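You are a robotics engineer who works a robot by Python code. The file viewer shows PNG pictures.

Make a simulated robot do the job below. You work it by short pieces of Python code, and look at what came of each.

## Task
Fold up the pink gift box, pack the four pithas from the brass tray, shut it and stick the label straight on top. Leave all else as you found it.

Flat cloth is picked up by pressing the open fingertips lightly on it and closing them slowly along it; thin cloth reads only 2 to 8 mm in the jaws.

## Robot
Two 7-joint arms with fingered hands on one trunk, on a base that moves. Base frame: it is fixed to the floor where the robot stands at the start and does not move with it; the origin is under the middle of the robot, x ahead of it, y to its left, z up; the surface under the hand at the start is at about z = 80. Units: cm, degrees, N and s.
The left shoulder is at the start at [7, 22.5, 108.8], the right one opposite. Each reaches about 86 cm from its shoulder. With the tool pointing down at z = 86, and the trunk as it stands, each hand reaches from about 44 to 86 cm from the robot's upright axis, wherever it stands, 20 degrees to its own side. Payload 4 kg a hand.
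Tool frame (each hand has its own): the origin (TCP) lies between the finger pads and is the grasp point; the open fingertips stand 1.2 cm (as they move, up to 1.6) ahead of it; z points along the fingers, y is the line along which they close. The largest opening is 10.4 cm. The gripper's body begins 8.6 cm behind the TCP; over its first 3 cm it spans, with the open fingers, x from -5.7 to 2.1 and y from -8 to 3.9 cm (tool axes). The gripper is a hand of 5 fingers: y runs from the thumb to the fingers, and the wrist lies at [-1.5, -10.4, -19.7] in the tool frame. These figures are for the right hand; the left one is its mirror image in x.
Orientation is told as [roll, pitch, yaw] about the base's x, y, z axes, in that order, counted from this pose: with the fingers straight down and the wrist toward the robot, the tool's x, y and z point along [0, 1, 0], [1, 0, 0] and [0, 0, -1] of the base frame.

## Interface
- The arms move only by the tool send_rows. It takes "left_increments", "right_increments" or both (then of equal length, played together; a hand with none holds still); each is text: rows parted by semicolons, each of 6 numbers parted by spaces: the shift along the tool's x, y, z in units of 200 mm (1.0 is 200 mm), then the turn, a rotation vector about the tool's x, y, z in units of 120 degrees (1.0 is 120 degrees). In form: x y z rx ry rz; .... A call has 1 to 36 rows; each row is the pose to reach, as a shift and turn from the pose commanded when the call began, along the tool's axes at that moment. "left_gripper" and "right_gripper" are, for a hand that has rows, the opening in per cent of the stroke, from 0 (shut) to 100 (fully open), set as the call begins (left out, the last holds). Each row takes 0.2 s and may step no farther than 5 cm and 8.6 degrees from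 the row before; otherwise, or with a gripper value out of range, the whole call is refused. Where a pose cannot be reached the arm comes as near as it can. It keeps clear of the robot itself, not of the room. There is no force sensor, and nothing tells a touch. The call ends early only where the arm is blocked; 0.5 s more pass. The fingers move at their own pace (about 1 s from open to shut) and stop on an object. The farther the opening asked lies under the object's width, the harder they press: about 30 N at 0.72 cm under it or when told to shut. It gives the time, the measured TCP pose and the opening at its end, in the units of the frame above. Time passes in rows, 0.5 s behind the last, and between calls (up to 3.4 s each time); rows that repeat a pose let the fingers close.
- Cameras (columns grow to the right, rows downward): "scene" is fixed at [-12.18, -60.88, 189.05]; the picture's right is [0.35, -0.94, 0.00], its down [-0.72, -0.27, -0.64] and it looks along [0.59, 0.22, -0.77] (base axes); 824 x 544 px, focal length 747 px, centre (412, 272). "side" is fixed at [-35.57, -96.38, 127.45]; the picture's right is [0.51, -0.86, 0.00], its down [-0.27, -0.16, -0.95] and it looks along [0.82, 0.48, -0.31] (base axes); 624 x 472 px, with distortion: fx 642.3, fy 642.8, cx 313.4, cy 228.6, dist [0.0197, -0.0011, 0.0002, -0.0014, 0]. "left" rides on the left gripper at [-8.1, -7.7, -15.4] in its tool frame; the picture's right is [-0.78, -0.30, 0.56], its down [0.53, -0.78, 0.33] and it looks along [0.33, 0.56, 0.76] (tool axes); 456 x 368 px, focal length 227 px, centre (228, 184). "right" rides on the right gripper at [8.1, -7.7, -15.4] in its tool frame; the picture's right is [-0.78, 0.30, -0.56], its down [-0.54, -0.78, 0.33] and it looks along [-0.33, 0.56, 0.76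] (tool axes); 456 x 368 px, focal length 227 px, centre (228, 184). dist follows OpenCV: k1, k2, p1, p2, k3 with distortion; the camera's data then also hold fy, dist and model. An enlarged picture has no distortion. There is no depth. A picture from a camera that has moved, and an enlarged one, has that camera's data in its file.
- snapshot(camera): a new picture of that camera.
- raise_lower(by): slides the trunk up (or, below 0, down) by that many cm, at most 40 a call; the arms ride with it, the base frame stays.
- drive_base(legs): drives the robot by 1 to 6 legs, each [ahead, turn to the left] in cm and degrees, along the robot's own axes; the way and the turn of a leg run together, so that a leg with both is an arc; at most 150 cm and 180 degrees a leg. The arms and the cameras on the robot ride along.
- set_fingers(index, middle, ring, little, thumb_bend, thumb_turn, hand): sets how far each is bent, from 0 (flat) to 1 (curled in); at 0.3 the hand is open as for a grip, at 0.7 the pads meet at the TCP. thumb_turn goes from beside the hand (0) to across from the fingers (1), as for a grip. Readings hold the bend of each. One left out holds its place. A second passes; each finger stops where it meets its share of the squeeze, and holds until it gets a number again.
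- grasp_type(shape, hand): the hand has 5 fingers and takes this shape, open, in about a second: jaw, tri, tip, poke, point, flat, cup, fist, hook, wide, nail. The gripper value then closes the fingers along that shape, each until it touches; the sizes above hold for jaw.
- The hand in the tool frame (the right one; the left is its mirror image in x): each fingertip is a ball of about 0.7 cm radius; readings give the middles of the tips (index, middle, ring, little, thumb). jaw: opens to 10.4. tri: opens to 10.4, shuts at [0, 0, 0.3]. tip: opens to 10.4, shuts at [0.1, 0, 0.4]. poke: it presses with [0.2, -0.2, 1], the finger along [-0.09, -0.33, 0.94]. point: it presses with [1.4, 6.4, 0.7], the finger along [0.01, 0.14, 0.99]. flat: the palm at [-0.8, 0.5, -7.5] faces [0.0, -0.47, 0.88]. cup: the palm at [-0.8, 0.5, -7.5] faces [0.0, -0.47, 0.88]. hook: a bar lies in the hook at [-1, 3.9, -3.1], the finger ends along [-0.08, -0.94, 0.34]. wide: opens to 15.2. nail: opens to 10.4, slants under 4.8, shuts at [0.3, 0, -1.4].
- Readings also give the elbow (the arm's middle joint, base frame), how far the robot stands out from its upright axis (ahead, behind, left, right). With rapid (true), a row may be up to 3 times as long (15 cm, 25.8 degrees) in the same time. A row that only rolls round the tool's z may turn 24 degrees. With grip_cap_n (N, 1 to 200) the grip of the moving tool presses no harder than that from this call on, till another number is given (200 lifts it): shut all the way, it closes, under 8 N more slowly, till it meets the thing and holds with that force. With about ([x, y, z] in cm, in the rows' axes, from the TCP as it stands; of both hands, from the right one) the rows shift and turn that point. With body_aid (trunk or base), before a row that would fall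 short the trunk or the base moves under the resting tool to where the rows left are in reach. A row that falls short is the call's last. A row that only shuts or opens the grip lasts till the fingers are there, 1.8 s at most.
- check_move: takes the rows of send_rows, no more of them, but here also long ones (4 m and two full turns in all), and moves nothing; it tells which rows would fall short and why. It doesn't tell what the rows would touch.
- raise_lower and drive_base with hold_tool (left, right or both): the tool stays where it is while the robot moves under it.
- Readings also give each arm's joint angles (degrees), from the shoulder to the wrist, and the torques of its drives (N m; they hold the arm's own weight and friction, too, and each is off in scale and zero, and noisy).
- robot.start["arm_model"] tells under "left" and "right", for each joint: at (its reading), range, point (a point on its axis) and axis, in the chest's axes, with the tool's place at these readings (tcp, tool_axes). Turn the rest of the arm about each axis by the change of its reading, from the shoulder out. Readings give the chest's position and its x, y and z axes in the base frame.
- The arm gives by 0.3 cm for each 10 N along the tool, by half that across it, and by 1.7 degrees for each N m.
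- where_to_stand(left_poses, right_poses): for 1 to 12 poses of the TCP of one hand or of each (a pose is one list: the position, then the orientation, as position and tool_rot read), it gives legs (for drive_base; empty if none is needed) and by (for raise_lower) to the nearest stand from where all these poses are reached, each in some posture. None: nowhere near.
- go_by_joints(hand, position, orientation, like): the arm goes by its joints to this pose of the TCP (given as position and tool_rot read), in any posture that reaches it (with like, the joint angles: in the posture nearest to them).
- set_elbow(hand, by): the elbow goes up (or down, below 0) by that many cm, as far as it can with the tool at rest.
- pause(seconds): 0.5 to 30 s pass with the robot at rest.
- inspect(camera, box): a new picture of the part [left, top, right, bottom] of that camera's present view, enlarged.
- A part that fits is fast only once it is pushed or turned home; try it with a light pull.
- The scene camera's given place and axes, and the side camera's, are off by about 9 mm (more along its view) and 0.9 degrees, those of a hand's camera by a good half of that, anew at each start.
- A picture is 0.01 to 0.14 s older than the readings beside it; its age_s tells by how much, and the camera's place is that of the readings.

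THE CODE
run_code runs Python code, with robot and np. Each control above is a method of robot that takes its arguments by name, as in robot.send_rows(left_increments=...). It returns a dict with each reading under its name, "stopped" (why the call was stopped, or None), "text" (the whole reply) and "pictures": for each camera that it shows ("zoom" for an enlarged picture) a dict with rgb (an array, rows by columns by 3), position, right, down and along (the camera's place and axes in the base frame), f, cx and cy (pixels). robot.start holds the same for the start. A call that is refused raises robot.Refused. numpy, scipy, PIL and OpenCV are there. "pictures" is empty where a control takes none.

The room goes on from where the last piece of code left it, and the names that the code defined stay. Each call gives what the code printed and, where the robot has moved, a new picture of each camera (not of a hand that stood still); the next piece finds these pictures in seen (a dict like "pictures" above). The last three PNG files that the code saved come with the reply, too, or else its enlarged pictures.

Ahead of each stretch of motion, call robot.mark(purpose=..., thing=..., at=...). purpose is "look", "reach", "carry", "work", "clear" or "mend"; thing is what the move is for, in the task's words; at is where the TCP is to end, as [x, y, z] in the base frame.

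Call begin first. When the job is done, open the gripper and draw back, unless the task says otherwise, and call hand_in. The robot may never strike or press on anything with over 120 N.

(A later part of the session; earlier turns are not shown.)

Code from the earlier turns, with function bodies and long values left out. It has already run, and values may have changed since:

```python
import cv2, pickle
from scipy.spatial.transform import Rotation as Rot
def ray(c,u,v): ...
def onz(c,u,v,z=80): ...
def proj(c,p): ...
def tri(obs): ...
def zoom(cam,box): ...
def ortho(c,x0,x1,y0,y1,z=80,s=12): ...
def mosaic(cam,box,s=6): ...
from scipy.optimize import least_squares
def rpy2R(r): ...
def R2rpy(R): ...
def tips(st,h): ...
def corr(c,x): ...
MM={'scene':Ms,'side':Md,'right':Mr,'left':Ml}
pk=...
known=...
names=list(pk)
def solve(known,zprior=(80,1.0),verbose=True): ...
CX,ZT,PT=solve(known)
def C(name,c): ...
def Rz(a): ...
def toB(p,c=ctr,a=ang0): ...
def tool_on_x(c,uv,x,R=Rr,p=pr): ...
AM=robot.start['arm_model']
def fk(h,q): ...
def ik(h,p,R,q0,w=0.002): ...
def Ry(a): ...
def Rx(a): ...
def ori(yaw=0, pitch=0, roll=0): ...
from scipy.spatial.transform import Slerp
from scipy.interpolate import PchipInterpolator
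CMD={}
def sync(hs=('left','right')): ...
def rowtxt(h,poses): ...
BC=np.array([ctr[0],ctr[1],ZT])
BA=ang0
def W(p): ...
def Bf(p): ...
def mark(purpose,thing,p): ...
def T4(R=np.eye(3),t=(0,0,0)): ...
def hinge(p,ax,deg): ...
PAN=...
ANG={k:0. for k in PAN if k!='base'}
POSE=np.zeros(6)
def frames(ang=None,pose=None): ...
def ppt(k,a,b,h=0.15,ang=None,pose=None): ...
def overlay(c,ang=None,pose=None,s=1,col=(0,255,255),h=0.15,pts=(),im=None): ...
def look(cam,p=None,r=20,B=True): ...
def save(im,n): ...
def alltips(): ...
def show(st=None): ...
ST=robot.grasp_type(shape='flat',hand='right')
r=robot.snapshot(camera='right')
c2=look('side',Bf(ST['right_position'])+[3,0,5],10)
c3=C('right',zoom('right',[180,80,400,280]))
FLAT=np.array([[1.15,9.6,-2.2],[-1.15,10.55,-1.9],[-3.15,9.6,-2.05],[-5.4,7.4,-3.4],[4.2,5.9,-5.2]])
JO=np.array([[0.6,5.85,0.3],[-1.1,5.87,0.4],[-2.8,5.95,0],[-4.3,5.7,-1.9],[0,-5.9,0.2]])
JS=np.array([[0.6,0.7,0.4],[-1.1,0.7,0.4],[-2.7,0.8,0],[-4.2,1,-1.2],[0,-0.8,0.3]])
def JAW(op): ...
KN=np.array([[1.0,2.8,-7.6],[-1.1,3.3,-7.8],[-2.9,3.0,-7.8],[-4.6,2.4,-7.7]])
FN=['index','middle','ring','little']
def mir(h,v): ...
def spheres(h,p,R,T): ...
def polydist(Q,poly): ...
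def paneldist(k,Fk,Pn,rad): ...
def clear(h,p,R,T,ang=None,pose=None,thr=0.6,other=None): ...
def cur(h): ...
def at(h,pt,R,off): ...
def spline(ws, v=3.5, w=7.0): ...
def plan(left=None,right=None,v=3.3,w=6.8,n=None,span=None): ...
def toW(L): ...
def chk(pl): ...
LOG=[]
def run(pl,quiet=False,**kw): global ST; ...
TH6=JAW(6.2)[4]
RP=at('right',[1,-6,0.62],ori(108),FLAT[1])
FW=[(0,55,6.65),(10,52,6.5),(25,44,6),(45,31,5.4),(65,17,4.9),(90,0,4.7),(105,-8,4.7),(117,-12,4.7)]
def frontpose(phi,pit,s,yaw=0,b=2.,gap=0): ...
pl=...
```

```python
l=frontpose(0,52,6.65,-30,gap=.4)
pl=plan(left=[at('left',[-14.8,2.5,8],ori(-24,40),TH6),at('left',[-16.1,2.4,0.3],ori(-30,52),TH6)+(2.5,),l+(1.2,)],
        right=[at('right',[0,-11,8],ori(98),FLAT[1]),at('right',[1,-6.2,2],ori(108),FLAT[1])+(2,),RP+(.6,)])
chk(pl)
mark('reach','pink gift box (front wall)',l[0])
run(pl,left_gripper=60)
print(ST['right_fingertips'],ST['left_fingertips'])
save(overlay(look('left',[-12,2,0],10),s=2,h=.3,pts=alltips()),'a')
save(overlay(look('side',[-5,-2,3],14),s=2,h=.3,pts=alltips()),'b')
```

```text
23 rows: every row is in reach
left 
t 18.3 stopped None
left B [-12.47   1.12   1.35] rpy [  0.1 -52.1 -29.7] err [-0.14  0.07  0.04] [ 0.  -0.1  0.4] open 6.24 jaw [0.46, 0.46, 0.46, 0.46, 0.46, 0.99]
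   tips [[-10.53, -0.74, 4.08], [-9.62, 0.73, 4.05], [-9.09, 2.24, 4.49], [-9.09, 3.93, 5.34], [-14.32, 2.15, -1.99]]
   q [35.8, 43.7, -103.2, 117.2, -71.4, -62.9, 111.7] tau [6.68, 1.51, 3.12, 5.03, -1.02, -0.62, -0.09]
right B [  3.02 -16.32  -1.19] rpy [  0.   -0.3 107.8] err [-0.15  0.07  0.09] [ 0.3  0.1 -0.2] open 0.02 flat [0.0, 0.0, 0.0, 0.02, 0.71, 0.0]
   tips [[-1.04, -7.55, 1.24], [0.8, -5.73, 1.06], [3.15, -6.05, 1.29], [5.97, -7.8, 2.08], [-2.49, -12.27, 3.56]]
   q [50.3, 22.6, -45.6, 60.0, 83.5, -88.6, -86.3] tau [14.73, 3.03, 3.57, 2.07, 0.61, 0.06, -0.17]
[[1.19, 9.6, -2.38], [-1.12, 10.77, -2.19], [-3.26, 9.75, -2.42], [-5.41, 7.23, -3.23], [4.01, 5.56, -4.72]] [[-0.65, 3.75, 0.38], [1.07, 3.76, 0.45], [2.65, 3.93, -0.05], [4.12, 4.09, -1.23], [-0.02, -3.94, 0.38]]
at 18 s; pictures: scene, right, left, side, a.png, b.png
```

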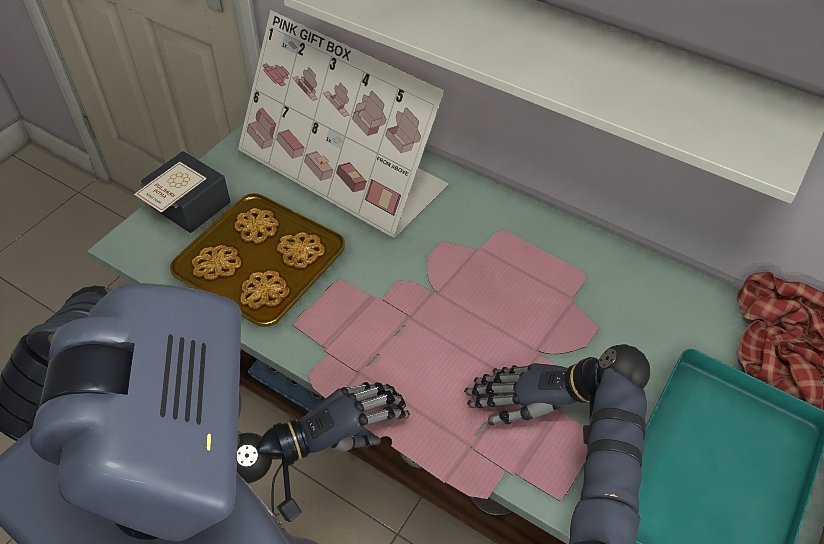

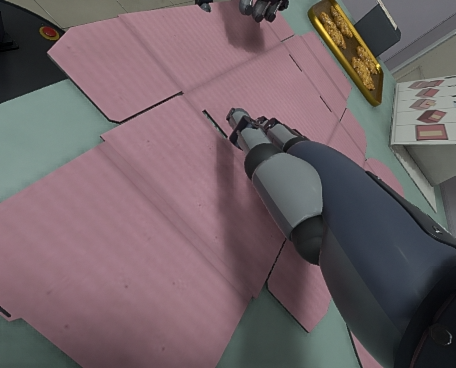

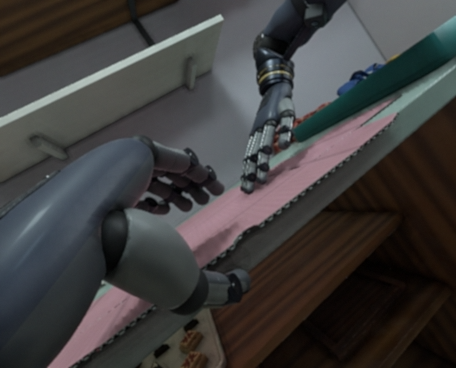

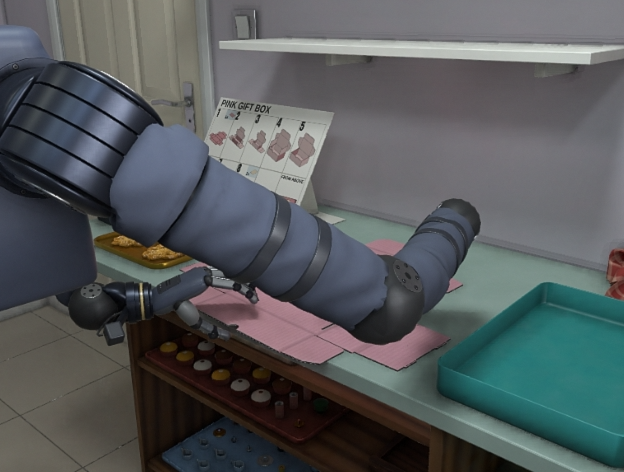

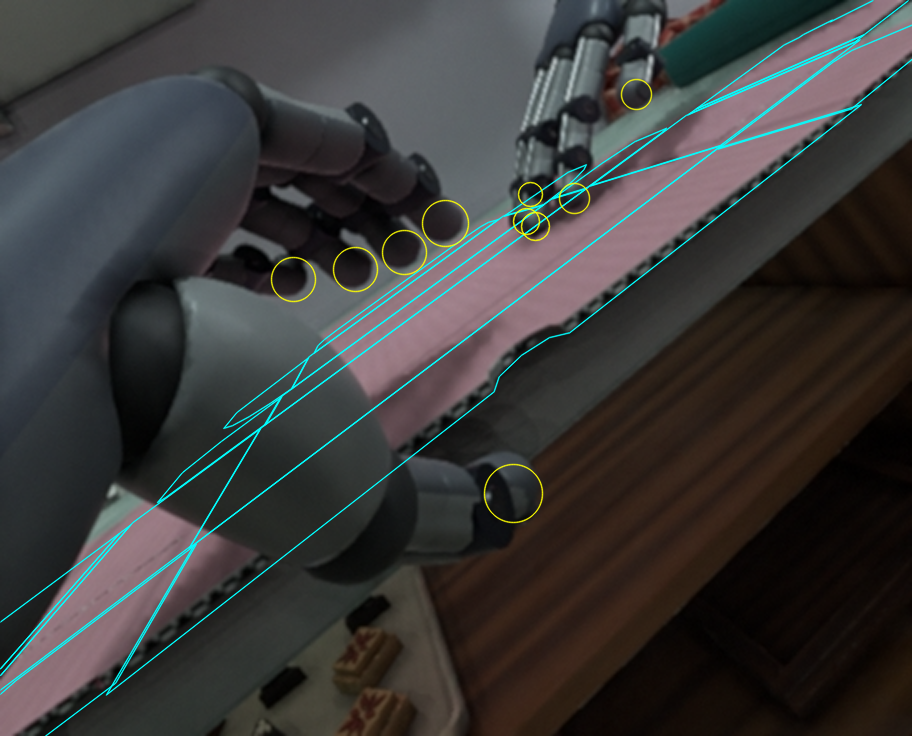

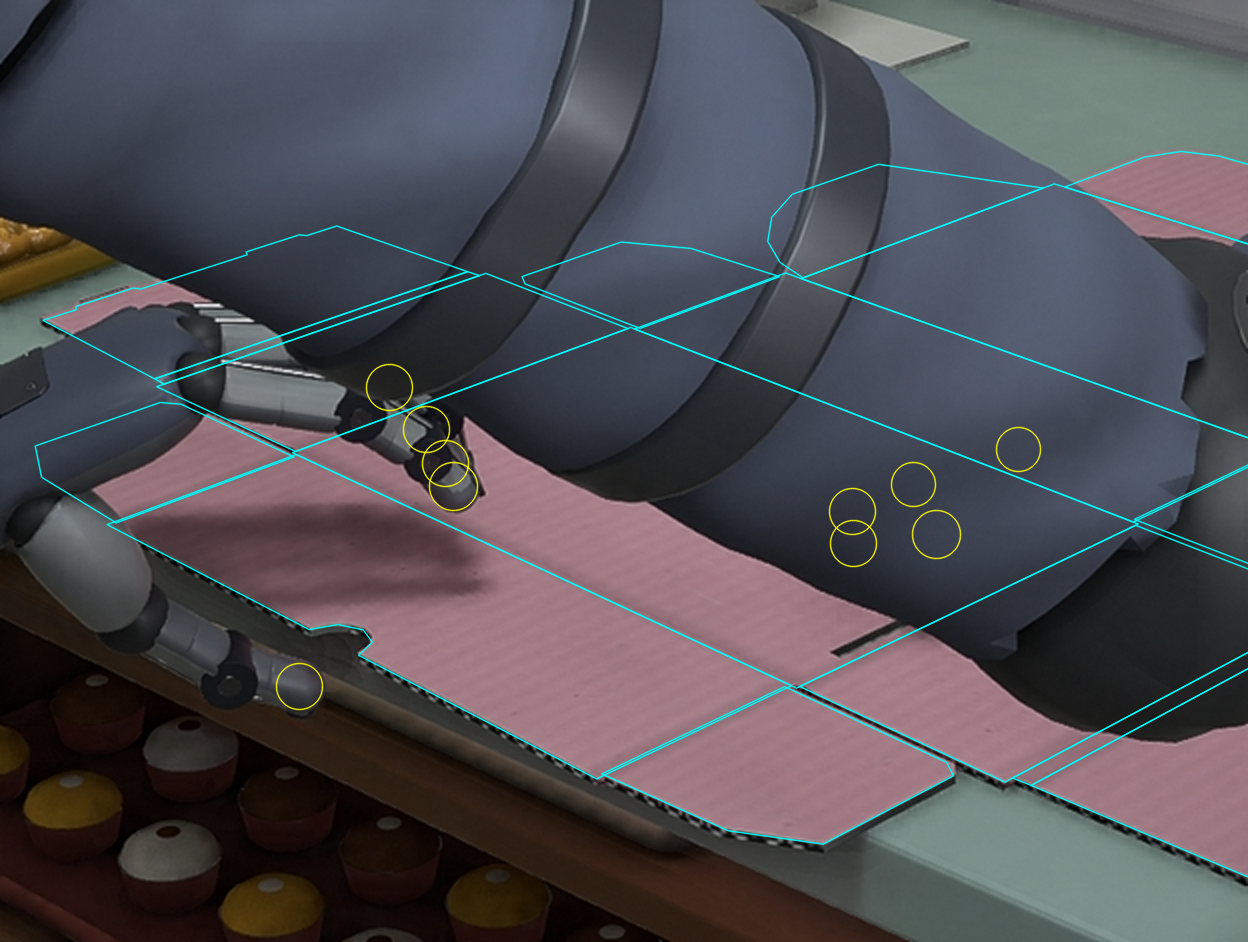

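```python
c=look('side',[-5,-2,3],14)
Rl=rpy2R(ST['left_tool_rot']);pl_=np.array(ST['left_position'])
for n,uv,x in [('tb',(35,520),0),('mcp',(133,622),0),('ip',(230,683),0),('tip',(299,686),0),('kn',(203,380),-1),('pip',(360,418),-.9),('dip',(428,460),-.75),('tip',(453,486),-.65)]:
    print(n,tool_on_x(c,(uv[0]/2,uv[1]/2),x,Rl,pl_).round(2))
FLAT=np.array(ST['right_fingertips'])
cL=robot.snapshot(camera='left')['pictures']['left']
zl_=zoom('left',[180,130,330,300]);save(cv2.resize(zl_['rgb'],None,fx=2.5,fy=2.5,interpolation=cv2.INTER_CUBIC),'a')
zr_=zoom('right',[40,0,300,160]);save(overlay(C('right',zr_),s=2.5,h=.3,pts=alltips()),'b')
cS=look('scene',[-5,-2,3],14);save(overlay(cS,s=1.5,h=.3,pts=alltips()),'c')
ST1=ST
```

```text
tb [ 0.   -3.35 -9.1 ]
mcp [ 0.   -4.62 -4.95]
ip [ 0.   -4.85 -1.44]
tip [ 0.   -3.94  0.37]
kn [-1.    2.88 -7.77]
pip [-0.9   4.16 -3.28]
dip [-0.75  4.06 -0.78]
tip [-0.65  3.74  0.36]
at 18 s; pictures: a.png, b.png, c.png
```

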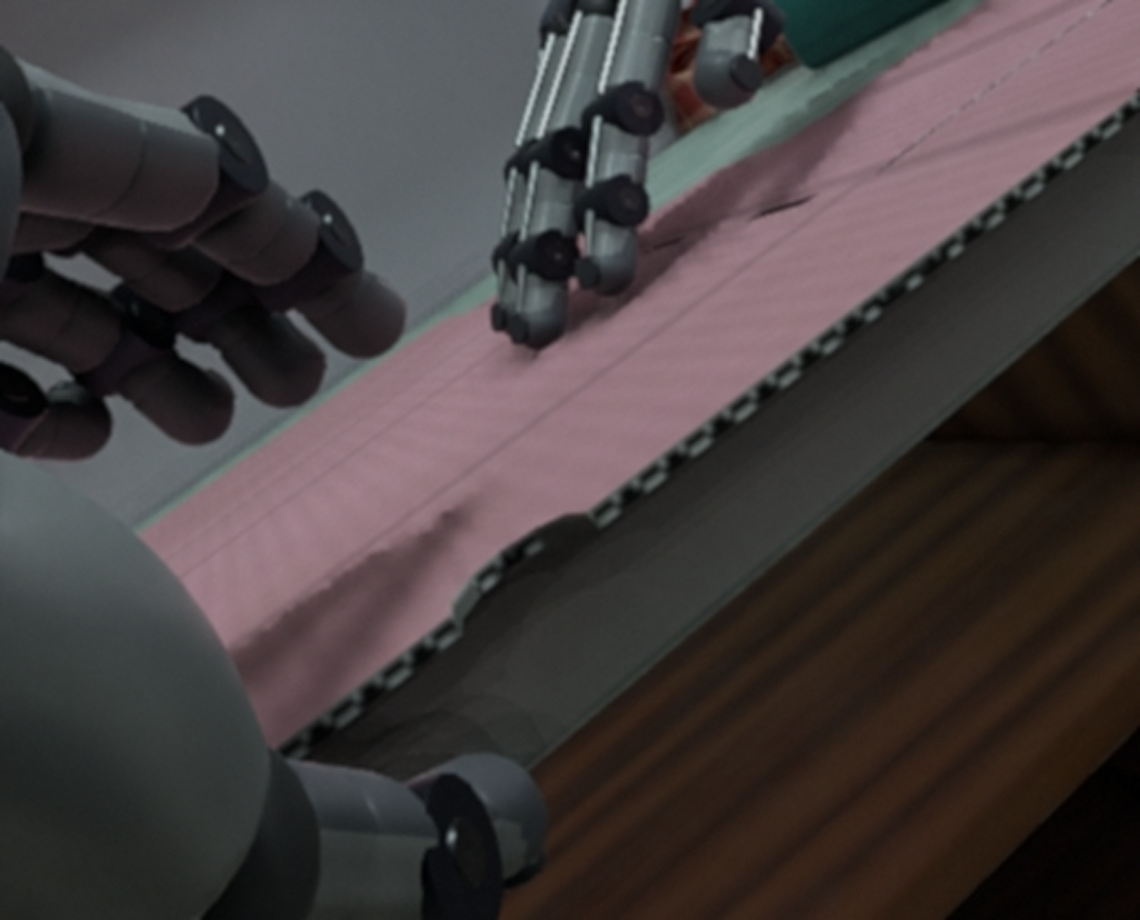

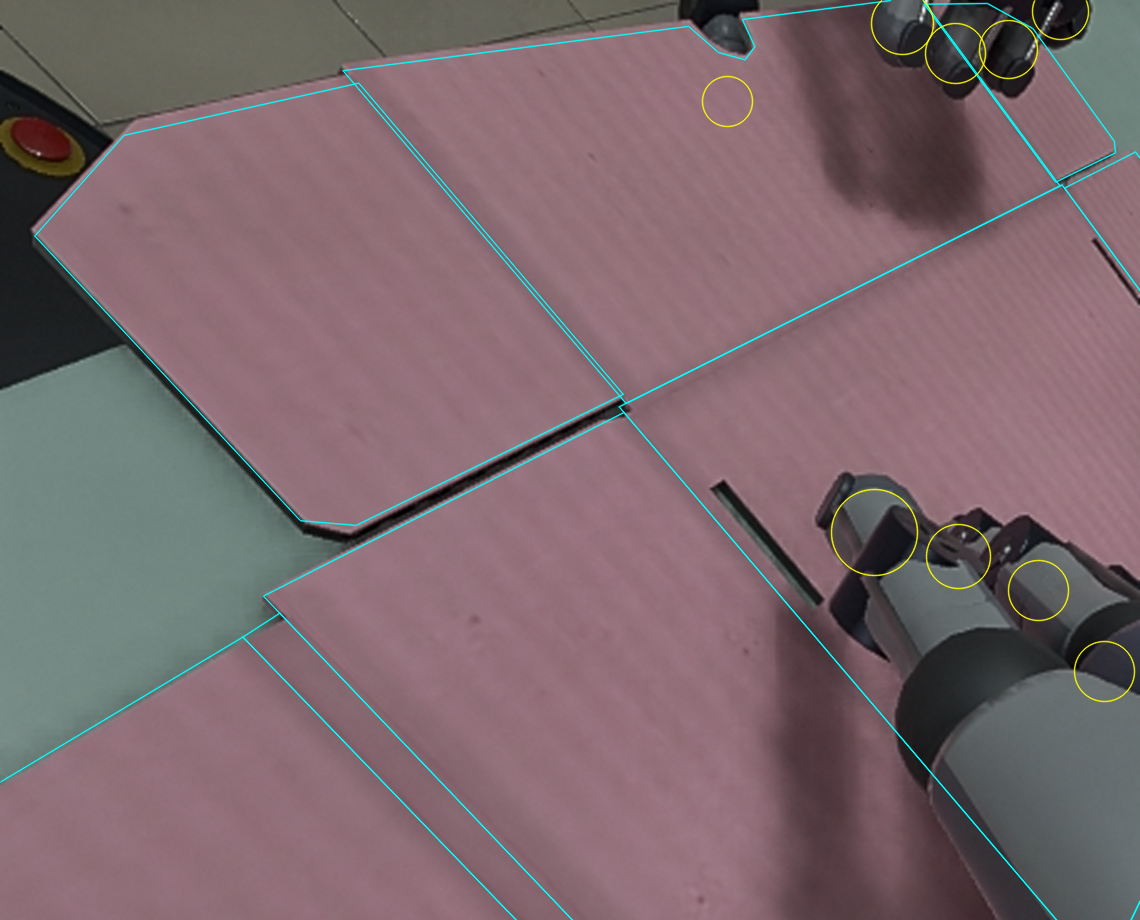

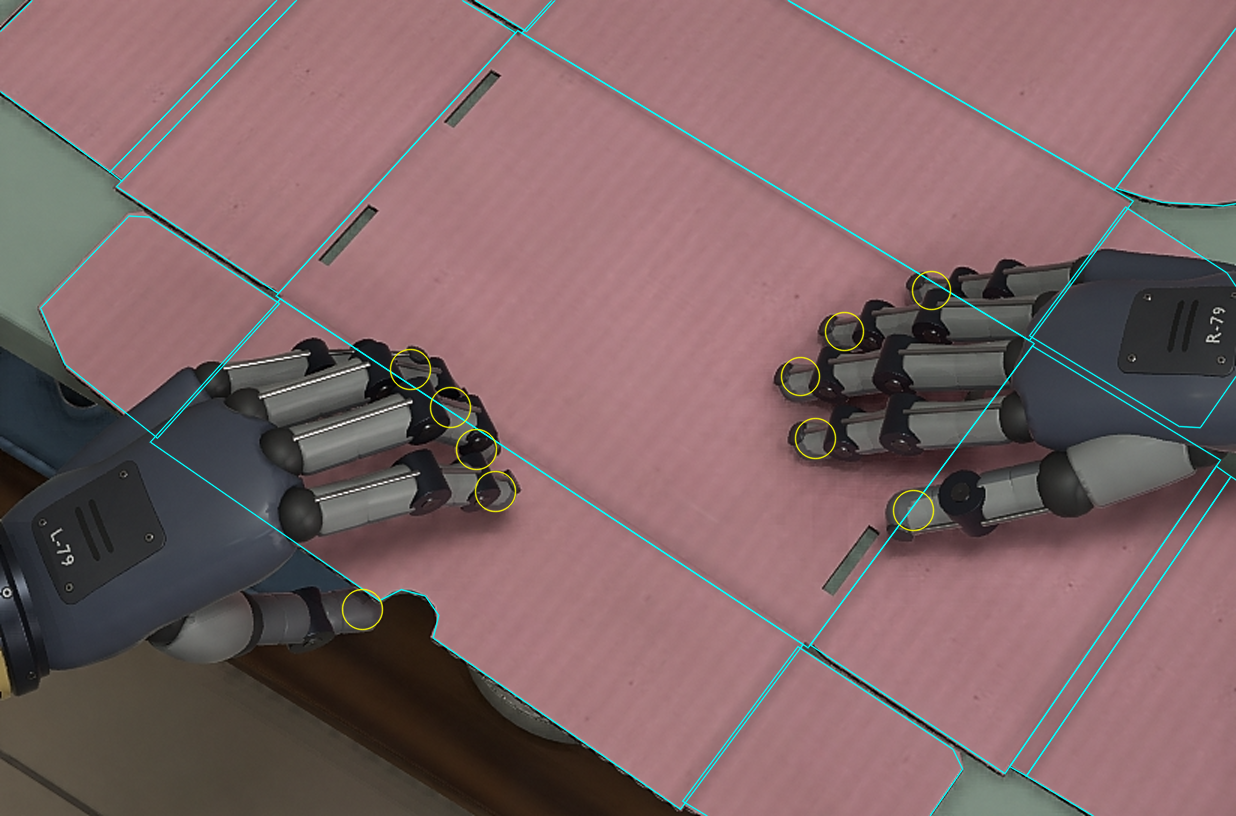

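```python
OBS={'left':[],'right':[]}
for n in names:
    for cn in('left','right'):
        if cn in pk[n]: OBS[cn].append((MM[cn],PT[n],pk[n][cn]))
for M,cn,p,uv in known:
    if cn in OBS: OBS[cn].append((M,p,uv))
tr=tips(ST1,'right');tl=tips(ST1,'left')
for p,uv in [(tr[1],(540,322)),(tr[0],(610,268)),(tr[4],(722,75)),(tl[0],(365,315)),(tl[1],(280,365)),(tl[2],(190,402)),(W([-14.57,-1.15,.3]),(592,517)),(W([-14.57,1.15,.3]),(452,612))]:
    OBS['left'].append((zl_,p,np.array(uv)/2.5))
for p,uv in [(W([-5.25,-10.7,.3]),(722,480)),(W([-14.57,-11.3,.3]),(340,68)),(W([-12.78,-17.97,.3]),(31,232)),(W([-7.2,-19.17,.3]),(263,596)),(W([-14.57,-1.15,.3]),(688,20)),(tl[0],(903,38)),(tl[1],(957,67)),(tl[2],(1008,66)),(tr[4],(868,515))]:
    OBS['right'].append((zr_,p,np.array(uv)/2.5))
def recal(cn):
    def res(x):
        r=list(x/np.array([.3,.3,.5,.3,.3,.3]))
        for M,p,uv in OBS[cn]:
            cc=corr(M,x);d=(p-cc['position'])@cc['along'];r+=list((proj(cc,p)-uv)*d/cc['f']/0.15)
        return np.array(r)
    s=least_squares(res,CX[cn],loss='soft_l1');print(cn,CX[cn].round(2),'->',s.x.round(2),(abs(s.fun[6:])*.15).max().round(2),(s.fun[6:]*.15).std().round(2));CX[cn]=s.x
recal('left');recal('right')
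TH6=np.array([0,-3.94,0.38])
def frontpose(phi,pit,s,yaw=0,b=2.,n=.87):
    f=np.radians(phi);return at('left',[-7.33-s*np.cos(f)-n*np.sin(f)+.12,b,.15+s*np.sin(f)-n*np.cos(f)],ori(yaw,pit),TH6)
FW=[(0,52,6.45,-30,2,1.2),(12,50,6.2,-29),(27,44,5.7,-26),(45,33,5.2,-20),(65,19,4.9,-11),(90,2,4.7,-2),(105,-7,4.7,0),(117,-11,4.7,0)]
RP2=(RP[0]+[0,0,-.4],RP[1])
pl=plan(left=[frontpose(*a)+(.9,) for a in FW],right=[RP2],w=5,span={'right':(0,.1)})
chk(pl)
for a in FW:
    l=frontpose(*a);print(a,clear('left',*l,JAW(6.2),{'F':a[0]},other=spheres('right',*RP,FLAT)),clear('right',*RP,FLAT,{'F':a[0]},thr=1))
```

```text
left [ 0.26 -0.24  1.33 -0.27  0.21 -0.05] -> [ 0.43 -0.06  1.29 -0.06 -0.01 -0.11] 0.45 0.11
right [ 0.17 -0.01  0.94 -0.17  0.34  0.38] -> [ 0.19  0.04  0.92 -0.13  0.33  0.32] 0.39 0.12
19 rows: every row is in reach
left 
(0, 52, 6.45, -30, 2, 1.2) {'F': ('thumb', -0.76), 'table': ('thumb_tip', 0.07)} {'base': ('middle_tip', -0.09), 'table': ('middle_tip', 0.21)}
(12, 50, 6.2, -29) {'F': ('thumb', -0.77), 'table': ('thumb_tip', 0.08)} {'base': ('middle_tip', -0.09), 'table': ('middle_tip', 0.21)}
(27, 44, 5.7, -26) {'F': ('thumb', -0.77)} {'base': ('middle_tip', -0.09), 'table': ('middle_tip', 0.21)}
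(45, 33, 5.2, -20) {'F': ('thumb', -0.78)} {'base': ('middle_tip', -0.09), 'table': ('middle_tip', 0.21)}
(65, 19, 4.9, -11) {'F': ('thumb', -0.65)} {'base': ('middle_tip', -0.09), 'table': ('middle_tip', 0.21)}
(90, 2, 4.7, -2) {'F': ('thumb', -0.35)} {'base': ('middle_tip', -0.09), 'table': ('middle_tip', 0.21)}
(105, -7, 4.7, 0) {'F': ('thumb_tip', -0.22)} {'base': ('middle_tip', -0.09), 'table': ('middle_tip', 0.21)}
(117, -11, 4.7, 0) {'F': ('thumb_tip', -0.24)} {'base': ('middle_tip', -0.09), 'table': ('middle_tip', 0.21)}
at 18 s; pictures: scene, side
```

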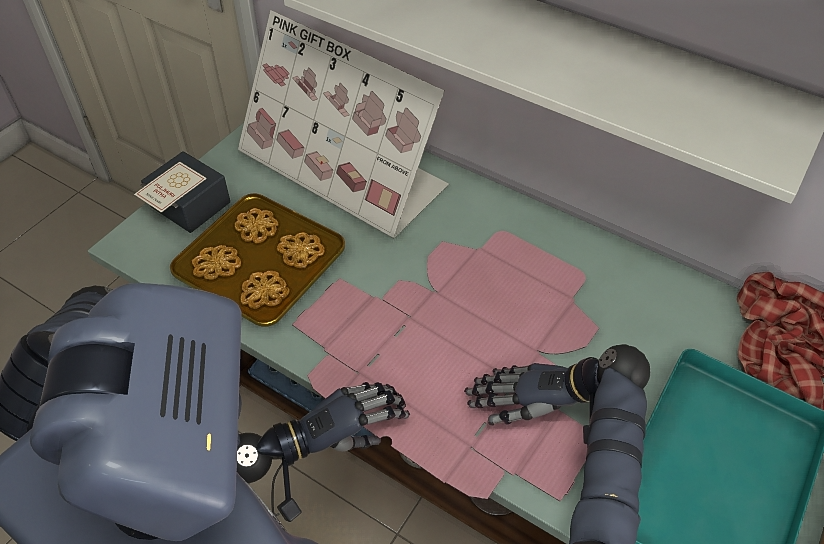

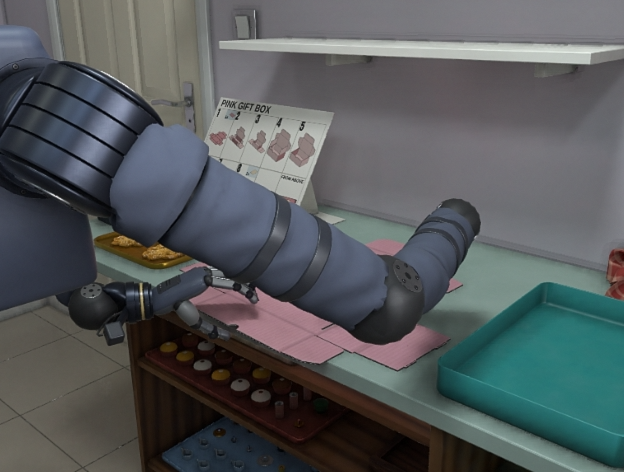

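```python
def spheres(h,p,R,T):
    S=[]
    def cap(n,a,b,r0,r1,k):
        for t in np.linspace(0,1,k): S.append((n,np.array(a)+(np.array(b)-np.array(a))*t,r0+(r1-r0)*t))
    for i in range(4):
        d=T[i]-KN[i];nrm=np.array([0,d[2],-d[1]])/np.hypot(d[1],d[2]);bu=np.interp(T[1][1],[0.7,3.8,5.9,10],[1,.8,.25,0])
        pip=KN[i]+.56*d+bu*nrm;dip=KN[i]+.86*d+.55*bu*nrm
        cap(FN[i],KN[i],pip,.85,.85,6);cap(FN[i],pip,dip,.8,.78,4);S.append((FN[i]+'_tip',T[i],.7))
        cap('palm',[KN[i][0]*.8-.3,-4.5,-13.2],KN[i],1.6,1.1,7)
    tb=np.array([0.2,-3.3,-9.3]);d=T[4]-tb
    if T[4][0]<1.5: bu=np.interp(T[4][1],[-5.9,-3.94,-.8],[0,1,.8]);nrm=np.array([0,-1,0])
    else: tb=np.array([1.5,-3.2,-10.3]);d=T[4]-tb;bu=1;nrm=np.array([1,0,0])
    m=tb+.45*d+.7*bu*nrm;ip=tb+.81*d+bu*nrm
    cap('thumbbase',tb,m,1.5,1.15,5);cap('thumb',m,ip,.85,.85,5);cap('thumb',ip,(ip+T[4])/2,.85,.7,2);S.append(('thumb_tip',T[4],.7))
    cap('wrist',[-1.5,-6.2,-16.3],[-1.5,-10.4,-19.7],3.6,4.2,3);S.append(('cam',np.array([8.6,-8.4,-16.4]),2.7));cap('cam',[7,-8.8,-17],[2,-9.5,-18.5],1.2,1.2,3)
    return [s[0] for s in S],np.array([mir(h,s[1]) for s in S])@R.T+p,np.array([s[2] for s in S])
FW=[(0,52,6.6,-30,2,1.2),(12,50,6.45,-29),(27,43,5.9,-26),(45,32,5.3,-20),(65,18,4.9,-11),(90,1,4.7,-2),(105,-7,4.7,0),(116,-11,4.7,0)]
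for a in FW:
    l=frontpose(*a);print(a,clear('left',*l,JAW(6.2),{'F':a[0]}))
pl=plan(left=[frontpose(*a)+(.9,) for a in FW],right=[RP2],w=5,span={'right':(0,.1)})
mark('work','pink gift box (front wall)',pl['left'][-1][0])
run(pl)
ANG['F']=117
save(overlay(look('scene',[-2,-2,3],18),s=1.5,pts=alltips()),'a')
save(overlay(look('right'),s=2,pts=alltips()),'b')
```

```text
(0, 52, 6.6, -30, 2, 1.2) {'F': ('thumb', 0.17), 'table': ('thumb_tip', 0.22)}
(12, 50, 6.45, -29) {'F': ('thumb', -0.07), 'table': ('thumb_tip', 0.3)}
(27, 43, 5.9, -26) {'F': ('thumb_tip', -0.05)}
(45, 32, 5.3, -20) {'F': ('thumb_tip', -0.11)}
(65, 18, 4.9, -11) {'F': ('thumb_tip', -0.16)}
(90, 1, 4.7, -2) {'F': ('thumb_tip', -0.2)}
(105, -7, 4.7, 0) {'F': ('thumb_tip', -0.22)}
(116, -11, 4.7, 0) {'F': ('thumb_tip', -0.24)}
t 22.6 stopped None
left B [-2.32  1.92  4.71] rpy [-0.3 10.8 -0.1] err [-0.33 -0.08  0.34] [-0.3 -0.2 -0.1] open 6.38 jaw [0.46, 0.46, 0.46, 0.46, 0.45, 0.99]
   tips [[1.29, 1.26, 3.64], [1.29, 2.98, 3.56], [1.55, 4.56, 4.01], [1.93, 6.04, 5.14], [-6.21, 1.85, 5.18]]
   q [57.9, 24.8, -73.0, 104.0, 37.4, -90.3, 71.3] tau [14.17, 0.29, 5.72, 2.11, -1.17, 0.48, 0.03]
right B [  3.16 -16.23  -1.27] rpy [ -0.2  -1.4 107.4] err [-0.01  0.16  0.41] [ 1.4  0.2 -0.6] open 0.02 flat [0.0, 0.01, 0.0, 0.03, 0.71, 0.0]
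   tips [[-0.8, -7.31, 1.48], [0.97, -5.94, 0.87], [3.37, -6.01, 1.4], [6.18, -7.79, 2.16], [-2.31, -12.24, 3.58]]
   q [50.2, 22.5, -45.1, 59.3, 84.0, -88.2, -86.8] tau [12.17, 4.26, 1.68, 1.43, -0.06, -0.79, -0.39]
at 23 s; pictures: scene, left, side, a.png, b.png
```

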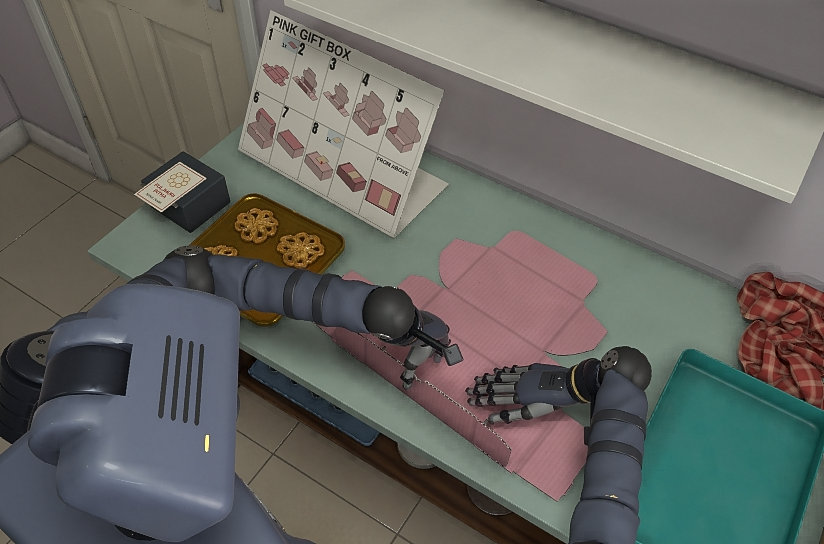

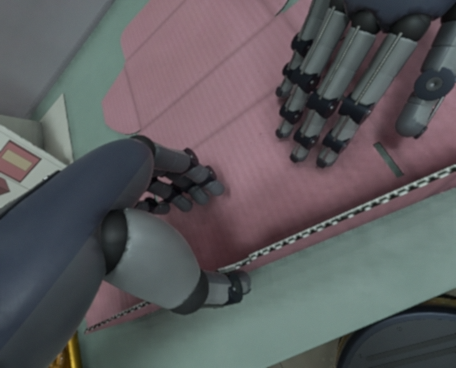

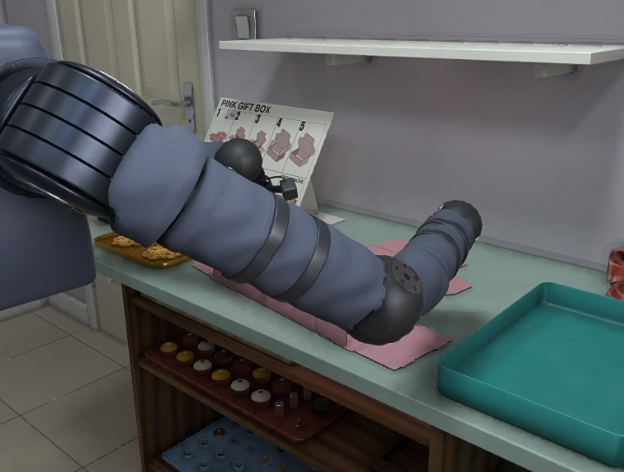

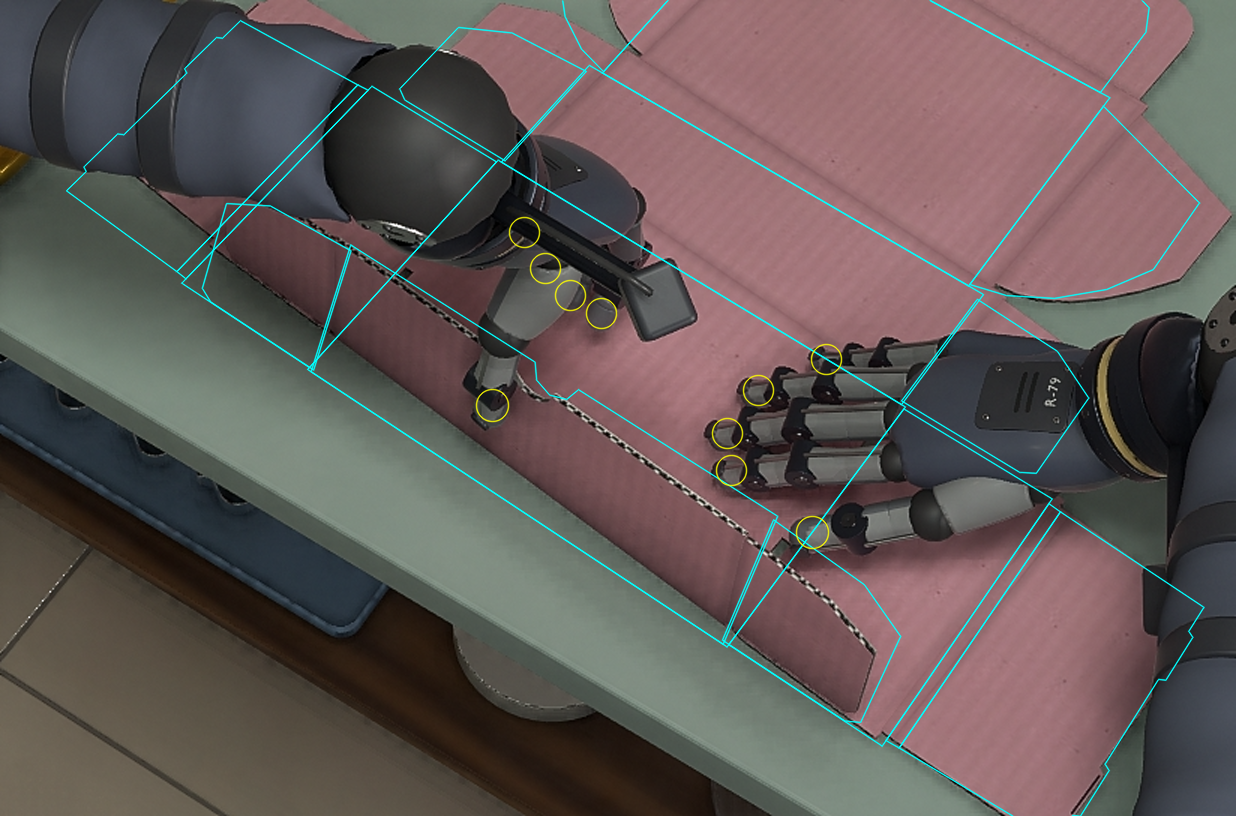

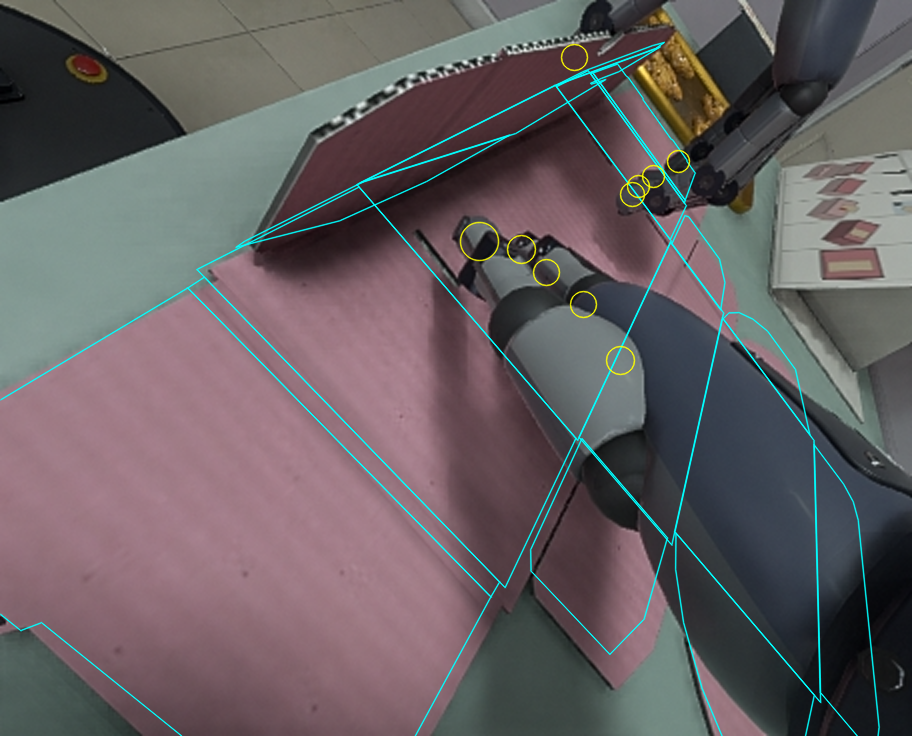

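```python
V={}
def view(name,cam,p=None,r=20,s=None,ov=True,h=.15):
    c=look(cam,p,r);s=s or {'scene':1.5,'side':2,'left':2.5,'right':2.5}[cam];V[name]=(c,s)
    im=overlay(c,s=s,pts=alltips(),h=h) if ov else cv2.resize(c['rgb'],None,fx=s,fy=s,interpolation=cv2.INTER_CUBIC)
    save(im,name)
def redraw(name,h=.15): c,s=V[name];save(overlay(c,s=s,pts=alltips(),h=h),name)
def fit(picks,free,pose=(0,1,5),apply=True):
    # picks: (view,panel,(a,b[,h]),(u,v))
    global POSE
    pose=list(pose)
    def unpack(x):
        P=POSE.copy();P[pose]=x[:len(pose)];return dict(zip(free,x[len(pose):])),P
    def res(x):
        A,P=unpack(x);F=frames(A,P);r=[]
        for vn,k,q,uv in picks:
            c,s=V[vn];q=list(q)+[.3];p=W((F[k]@[q[0],q[1],q[2],1])[:3]);d=(p-c['position'])@c['along']
            r+=list((proj(c,p)-np.array(uv)/s)*d/c['f'])
        return np.array(r+list(1e-3*(x-x0)))
    x0=np.array(list(POSE[pose])+[ANG[k] for k in free])
    s=least_squares(res,x0,loss='soft_l1',f_scale=.15);A,P=unpack(s.x)
    print('pose',P.round(2),{k:round(float(v),1) for k,v in A.items()},'res',np.hypot(*s.fun[:2*len(picks)].reshape(-1,2).T).round(2))
    if apply: ANG.update(A);POSE=P
V['a']=(look('scene',[-2,-2,3],18),1.5);V['b']=(look('right'),2)
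fit([('a','wR',(25.43,-17),(1231,216)),('a','wR',(20.7,-17.03),(1180,280)),('a','lid',(28.45,-10.5),(1146,105)),('a','lid',(14.8,-10.5),(997,284)),('a','lid',(14.8,10.5),(640,55)),('a','eKL',(12.72,17.97),(500,3)),('a','oR',(-7.2,-19.17),(878,738)),
('a','eFR',(-12.78,-17.97,.15),(874,654)),('a','eFR',(-7.9,-17.97,.15),(857,709)),('a','F',(-14.57,-1.15,.15),(556,397)),('b','eFR',(-12.78,-17.97,.15),(314,133)),('b','eFR',(-14,-15.75,.15),(407,79))],['F','eFR'])
redraw('a');redraw('b')
```

```text
pose [ 1.3  -0.04  0.    0.    0.   -3.5 ] {'F': 95.0, 'eFR': 1.6} res [0.08 0.08 0.1  0.13 0.08 0.05 0.13 0.02 0.19 0.17 0.34 0.46]
at 23 s; pictures: a.png, b.png
```

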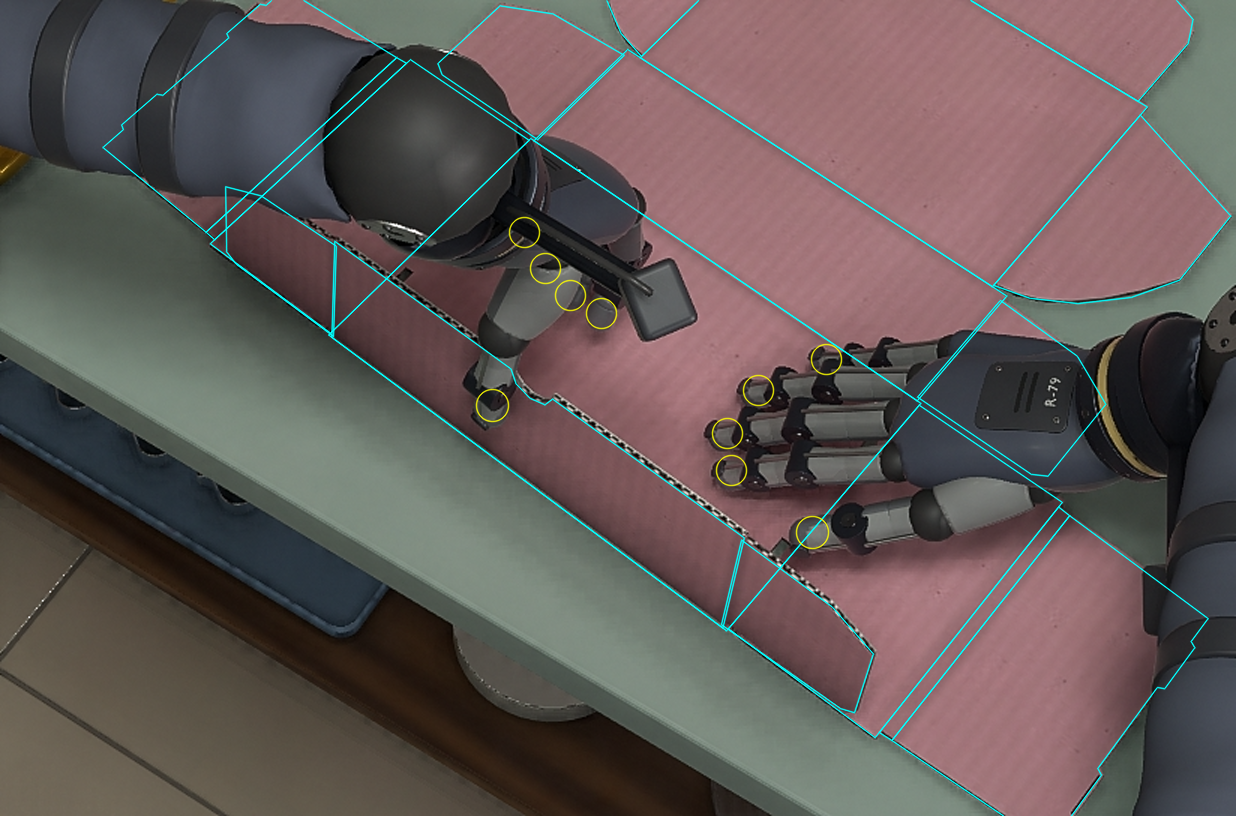

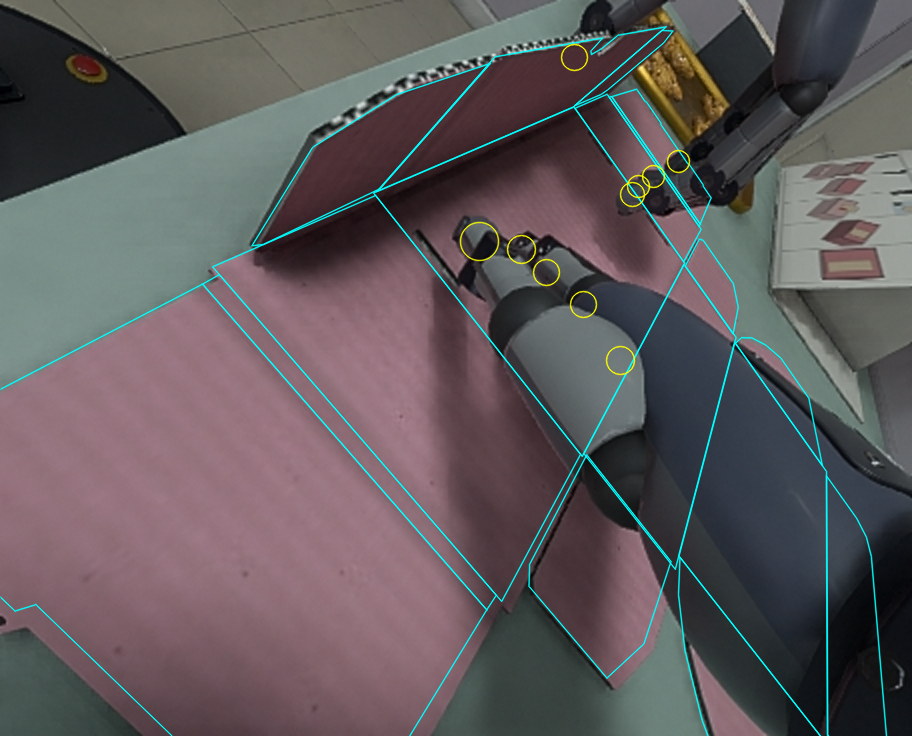

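```python
def jac(st,h,pw):
    q=st[h+'_joint angles'];m=AM[h];R=np.eye(3);t=np.zeros(3);J=[];Jw=[]
    Cx=np.array(st['chest axes']);Cp=np.array(st['chest position'])
    if Cx[0,1]*ST['robot x, y, heading'][2]>0: pass
    hd=np.arctan2(Cx[0,1],Cx[0,0]);Rc=Cx.T if abs(np.degrees(hd)-st['robot x, y, heading'][2])<3 else Cx
    for i in range(7):
        ax=np.array(m['axis'][i]);ax/=np.linalg.norm(ax);p=np.array(m['point'][i])
        aw=Rc@R@ax;pj=Rc@(R@p+t)+Cp;J.append(np.cross(aw,(pw-pj)/100));Jw.append((aw,pj))
        Ri=Rot.from_rotvec(ax*np.radians(q[i]-m['at'][i])).as_matrix();t=t+R@(p-Ri@p);R=R@Ri
    return np.array(J),Jw
def dforce(s0,s1,h,pw=None):
    pw=np.array(s1[h+'_position']) if pw is None else pw
    J,_=jac(s1,h,pw);d=np.array(s1[h+'_joint torques'])-s0[h+'_joint torques'];w=1/np.array([.3,.3,.2,.2,.07,.07,.05])
    f=np.linalg.lstsq(J*w[:,None],d*w,rcond=None)[0];return (f@Rz(BA)).round(1),(d-J@f).round(2)
print('force by right hand',dforce(ST1,ST,'right',tips(ST,'right')[1]))
# gravity model from free-air readings
def greg(st,h):
    _,Jw=jac(st,h,np.zeros(3));R=rpy2R(st[h+'_tool_rot']);p=np.array(st[h+'_position']);g=np.array([0,0,9.81])
    el,wr=Jw[3][1],Jw[5][1];sh=Jw[1][1]
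    M=[(sh+.5*(el-sh),2),(el+.5*(wr-el),4),(wr,5),(p+R@mir(h,[-1,-3,-12]),6),(p+R@mir(h,[8,-8,-16]),6)]
    return np.array([[(np.cross(Jw[i][0],(c-Jw[i][1])/100)@g if i<=k else 0) for c,k in M] for i in range(7)])
FREE=[(robot.start,'left'),(robot.start,'right'),(ST1,'left'),(ST1,'right')]
A=np.vstack([greg(s,h) for s,h in FREE]);y=np.concatenate([s[h+'_joint torques'] for s,h in FREE]);w=np.tile(1/np.array([.5,.5,.3,.3,.07,.07,.05]),len(FREE))
MS=np.linalg.lstsq(A*w[:,None],y*w,rcond=None)[0];print(MS.round(2),(y-A@MS).reshape(-1,7).round(2))
def force(h,pw=None,st=None):
    st=st or ST;pw=np.array(st[h+'_position']) if pw is None else pw
    J,_=jac(st,h,pw);d=np.array(st[h+'_joint torques'])-greg(st,h)@MS;w=1/np.array([.8,.8,.4,.4,.1,.1,.06])
    f=np.linalg.lstsq(J*w[:,None],d*w,rcond=None)[0];return (f@Rz(BA)).round(1),(d-J@f).round(2)
print('L',force('left',tips(ST,'left')[4]),'R',force('right',tips(ST,'right')[1]))
```

```text
force by right hand (array([-2.9, -1.5, -3.1]), array([-0.04,  0.37, -0.21,  0.07,  0.04,  0.04, -0.02]))
[ 6.26 -0.2   0.72  1.12 -0.13] [[-0.42 -0.93  0.42  0.12  0.02  0.02 -0.01]
 [ 0.84  4.43  0.04 -0.34  0.26  0.1  -0.1 ]
 [-0.97 -2.33 -0.17  0.79 -0.07 -0.21 -0.03]
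 [-0.99  1.27 -0.51 -1.4  -0.17 -0.03 -0.14]]
L (array([ 2.9, -0.9, -0.9]), array([-0.79, -0.32,  0.05,  0.29, -0.04,  0.01, -0.03])) R (array([-3.1, -2. , -4. ]), array([-0.58,  1.21, -0.38, -1.07,  0.13,  0.11, -0.11]))
at 23 s; pictures: none, as the robot has not moved
```

```python
def rebase():
    global BC,BA,POSE
    BC=W([POSE[0],POSE[1],0]);BA=BA+POSE[5];POSE=np.array([0,0,POSE[2],POSE[3],POSE[4],0.]);print('box',BC.round(2),round(BA,2))
rebase()
def meas(h): return Bf(ST[h+'_position']),Rz(BA).T@rpy2R(ST[h+'_tool_rot'])
def press(h,pose,off,F):
    p,R=pose[:2];F=np.array(F,float);c=p+R@mir(h,[-1.5,-6,-13]);t=p+R@mir(h,off)
    Q=Rot.from_rotvec(np.radians(1.7)*np.cross((t-c)/100,F)).as_matrix();f=R.T@F
    return (c+Q@(p-c)+R@(f*[.015,.015,.03]),Q@R)
def frontpose(phi,pit,s,yaw=0,b=2.,n=.87):
    f=np.radians(phi);return at('left',[-7.33-s*np.cos(f)-n*np.sin(f),b,.15+s*np.sin(f)-n*np.cos(f)],ori(yaw,pit),TH6)
print(Bf(tips(ST,'left')).round(2),Bf(tips(ST,'right')).round(2))
RPr=press('right',meas('right'),FLAT[1],[-3,0,-10.5])
print(RPr[0]-cur('right')[0])
FW=[(100,-11,4.95,2,2,.55),(110,-13,4.95,1,2,.5),(121,-16,4.95,0,2,.5)]
for a in FW:
    l=frontpose(*a);print(a,l[0].round(1),clear('left',*l,JAW(6.2),{'F':a[0]},other=spheres('right',*meas('right'),FLAT)),clear('right',*meas('right'),FLAT,{'F':a[0]},thr=1))
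pl=plan(left=[frontpose(*a)+(.6,) for a in FW],right=[RPr+(.5,)],span={'right':(0,.35),'left':(.3,1)})
chk(pl)
mark('work','pink gift box (front wall)',pl['left'][-1][0])
S0=ST;run(pl)
print('L',force('left',tips(ST,'left')[4]),'R',dforce(ST1,ST,'right',tips(ST,'right')[1]))
ANG['F']=120
view('a','scene',[-2,-2,3],18)
```

```text
box [ 51.66 -42.72  79.79] -18.68
[[-0.09  1.3   3.64]
 [-0.2   3.02  3.56]
 [-0.03  4.61  4.01]
 [ 0.26  6.11  5.14]
 [-7.61  1.43  5.18]] [[ -1.65  -7.38   1.48]
 [  0.03  -5.91   0.87]
 [  2.43  -5.83   1.4 ]
 [  5.34  -7.44   2.16]
 [ -2.86 -12.39   3.58]]
[ 0.0037926  -0.52598986 -0.18650547]
(100, -11, 4.95, 2, 2, 0.55) [-3.1  2.1  4.7] {'F': ('thumb_tip', -0.4)} {'base': ('middle_tip', 0.19), 'table': ('middle_tip', 0.49)}
(110, -13, 4.95, 1, 2, 0.5) [-2.2  2.1  4.5] {'F': ('thumb_tip', -0.47)} {'base': ('middle_tip', 0.19), 'table': ('middle_tip', 0.49)}
(121, -16, 4.95, 0, 2, 0.5) [-1.3  2.   3.9] {'F': ('thumb_tip', -0.5)} {'base': ('middle_tip', 0.19), 'eFR': ('thumb', 0.56), 'table': ('middle_tip', 0.49)}
8 rows: every row is in reach
left 
t 24.7 stopped None
left B [-1.52  2.03  4.14] rpy [-0.2 16.1 -0.4] err [-0.21  0.03  0.21] [-0.2  0.1 -0.4] open 6.1 jaw [0.46, 0.46, 0.46, 0.46, 0.48, 0.99]
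   tips [[1.97, 1.35, 2.74], [1.97, 3.07, 2.67], [2.28, 4.65, 3.09], [2.77, 6.12, 4.18], [-5.36, 2.07, 5.08]]
   q [60.6, 23.1, -72.5, 95.0, 45.1, -87.1, 62.4] tau [15.85, 0.45, 6.44, 1.9, -1.32, 0.7, 0.06]
right B [  2.82 -16.45  -1.27] rpy [-5.000e-01 -1.000e-01  1.111e+02] err [-0.05  0.27  0.6 ] [ 1.7 -0.1 -0.6] open 0.02 flat [0.0, 0.0, 0.0, 0.02, 0.71, 0.0]
   tips [[-1.74, -7.75, 1.25], [-0.06, -6.04, 1.01], [2.33, -6.19, 1.2], [5.24, -7.78, 2.02], [-2.96, -12.73, 3.43]]
   q [50.2, 22.9, -45.5, 59.9, 83.3, -88.2, -86.8] tau [11.29, 6.24, 1.19, 0.95, -0.54, -1.12, -0.51]
L (array([ 4.4, -0.6, -0.1]), array([-0.81, -0.18,  0.13,  0.32, -0.04,  0.  , -0.02])) R (array([-3.2, -4.1, -4. ]), array([-0.31,  0.86, -0.32,  0.22,  0.09,  0.09, -0.03]))
at 25 s; pictures: scene, right, left, side, a.png
```

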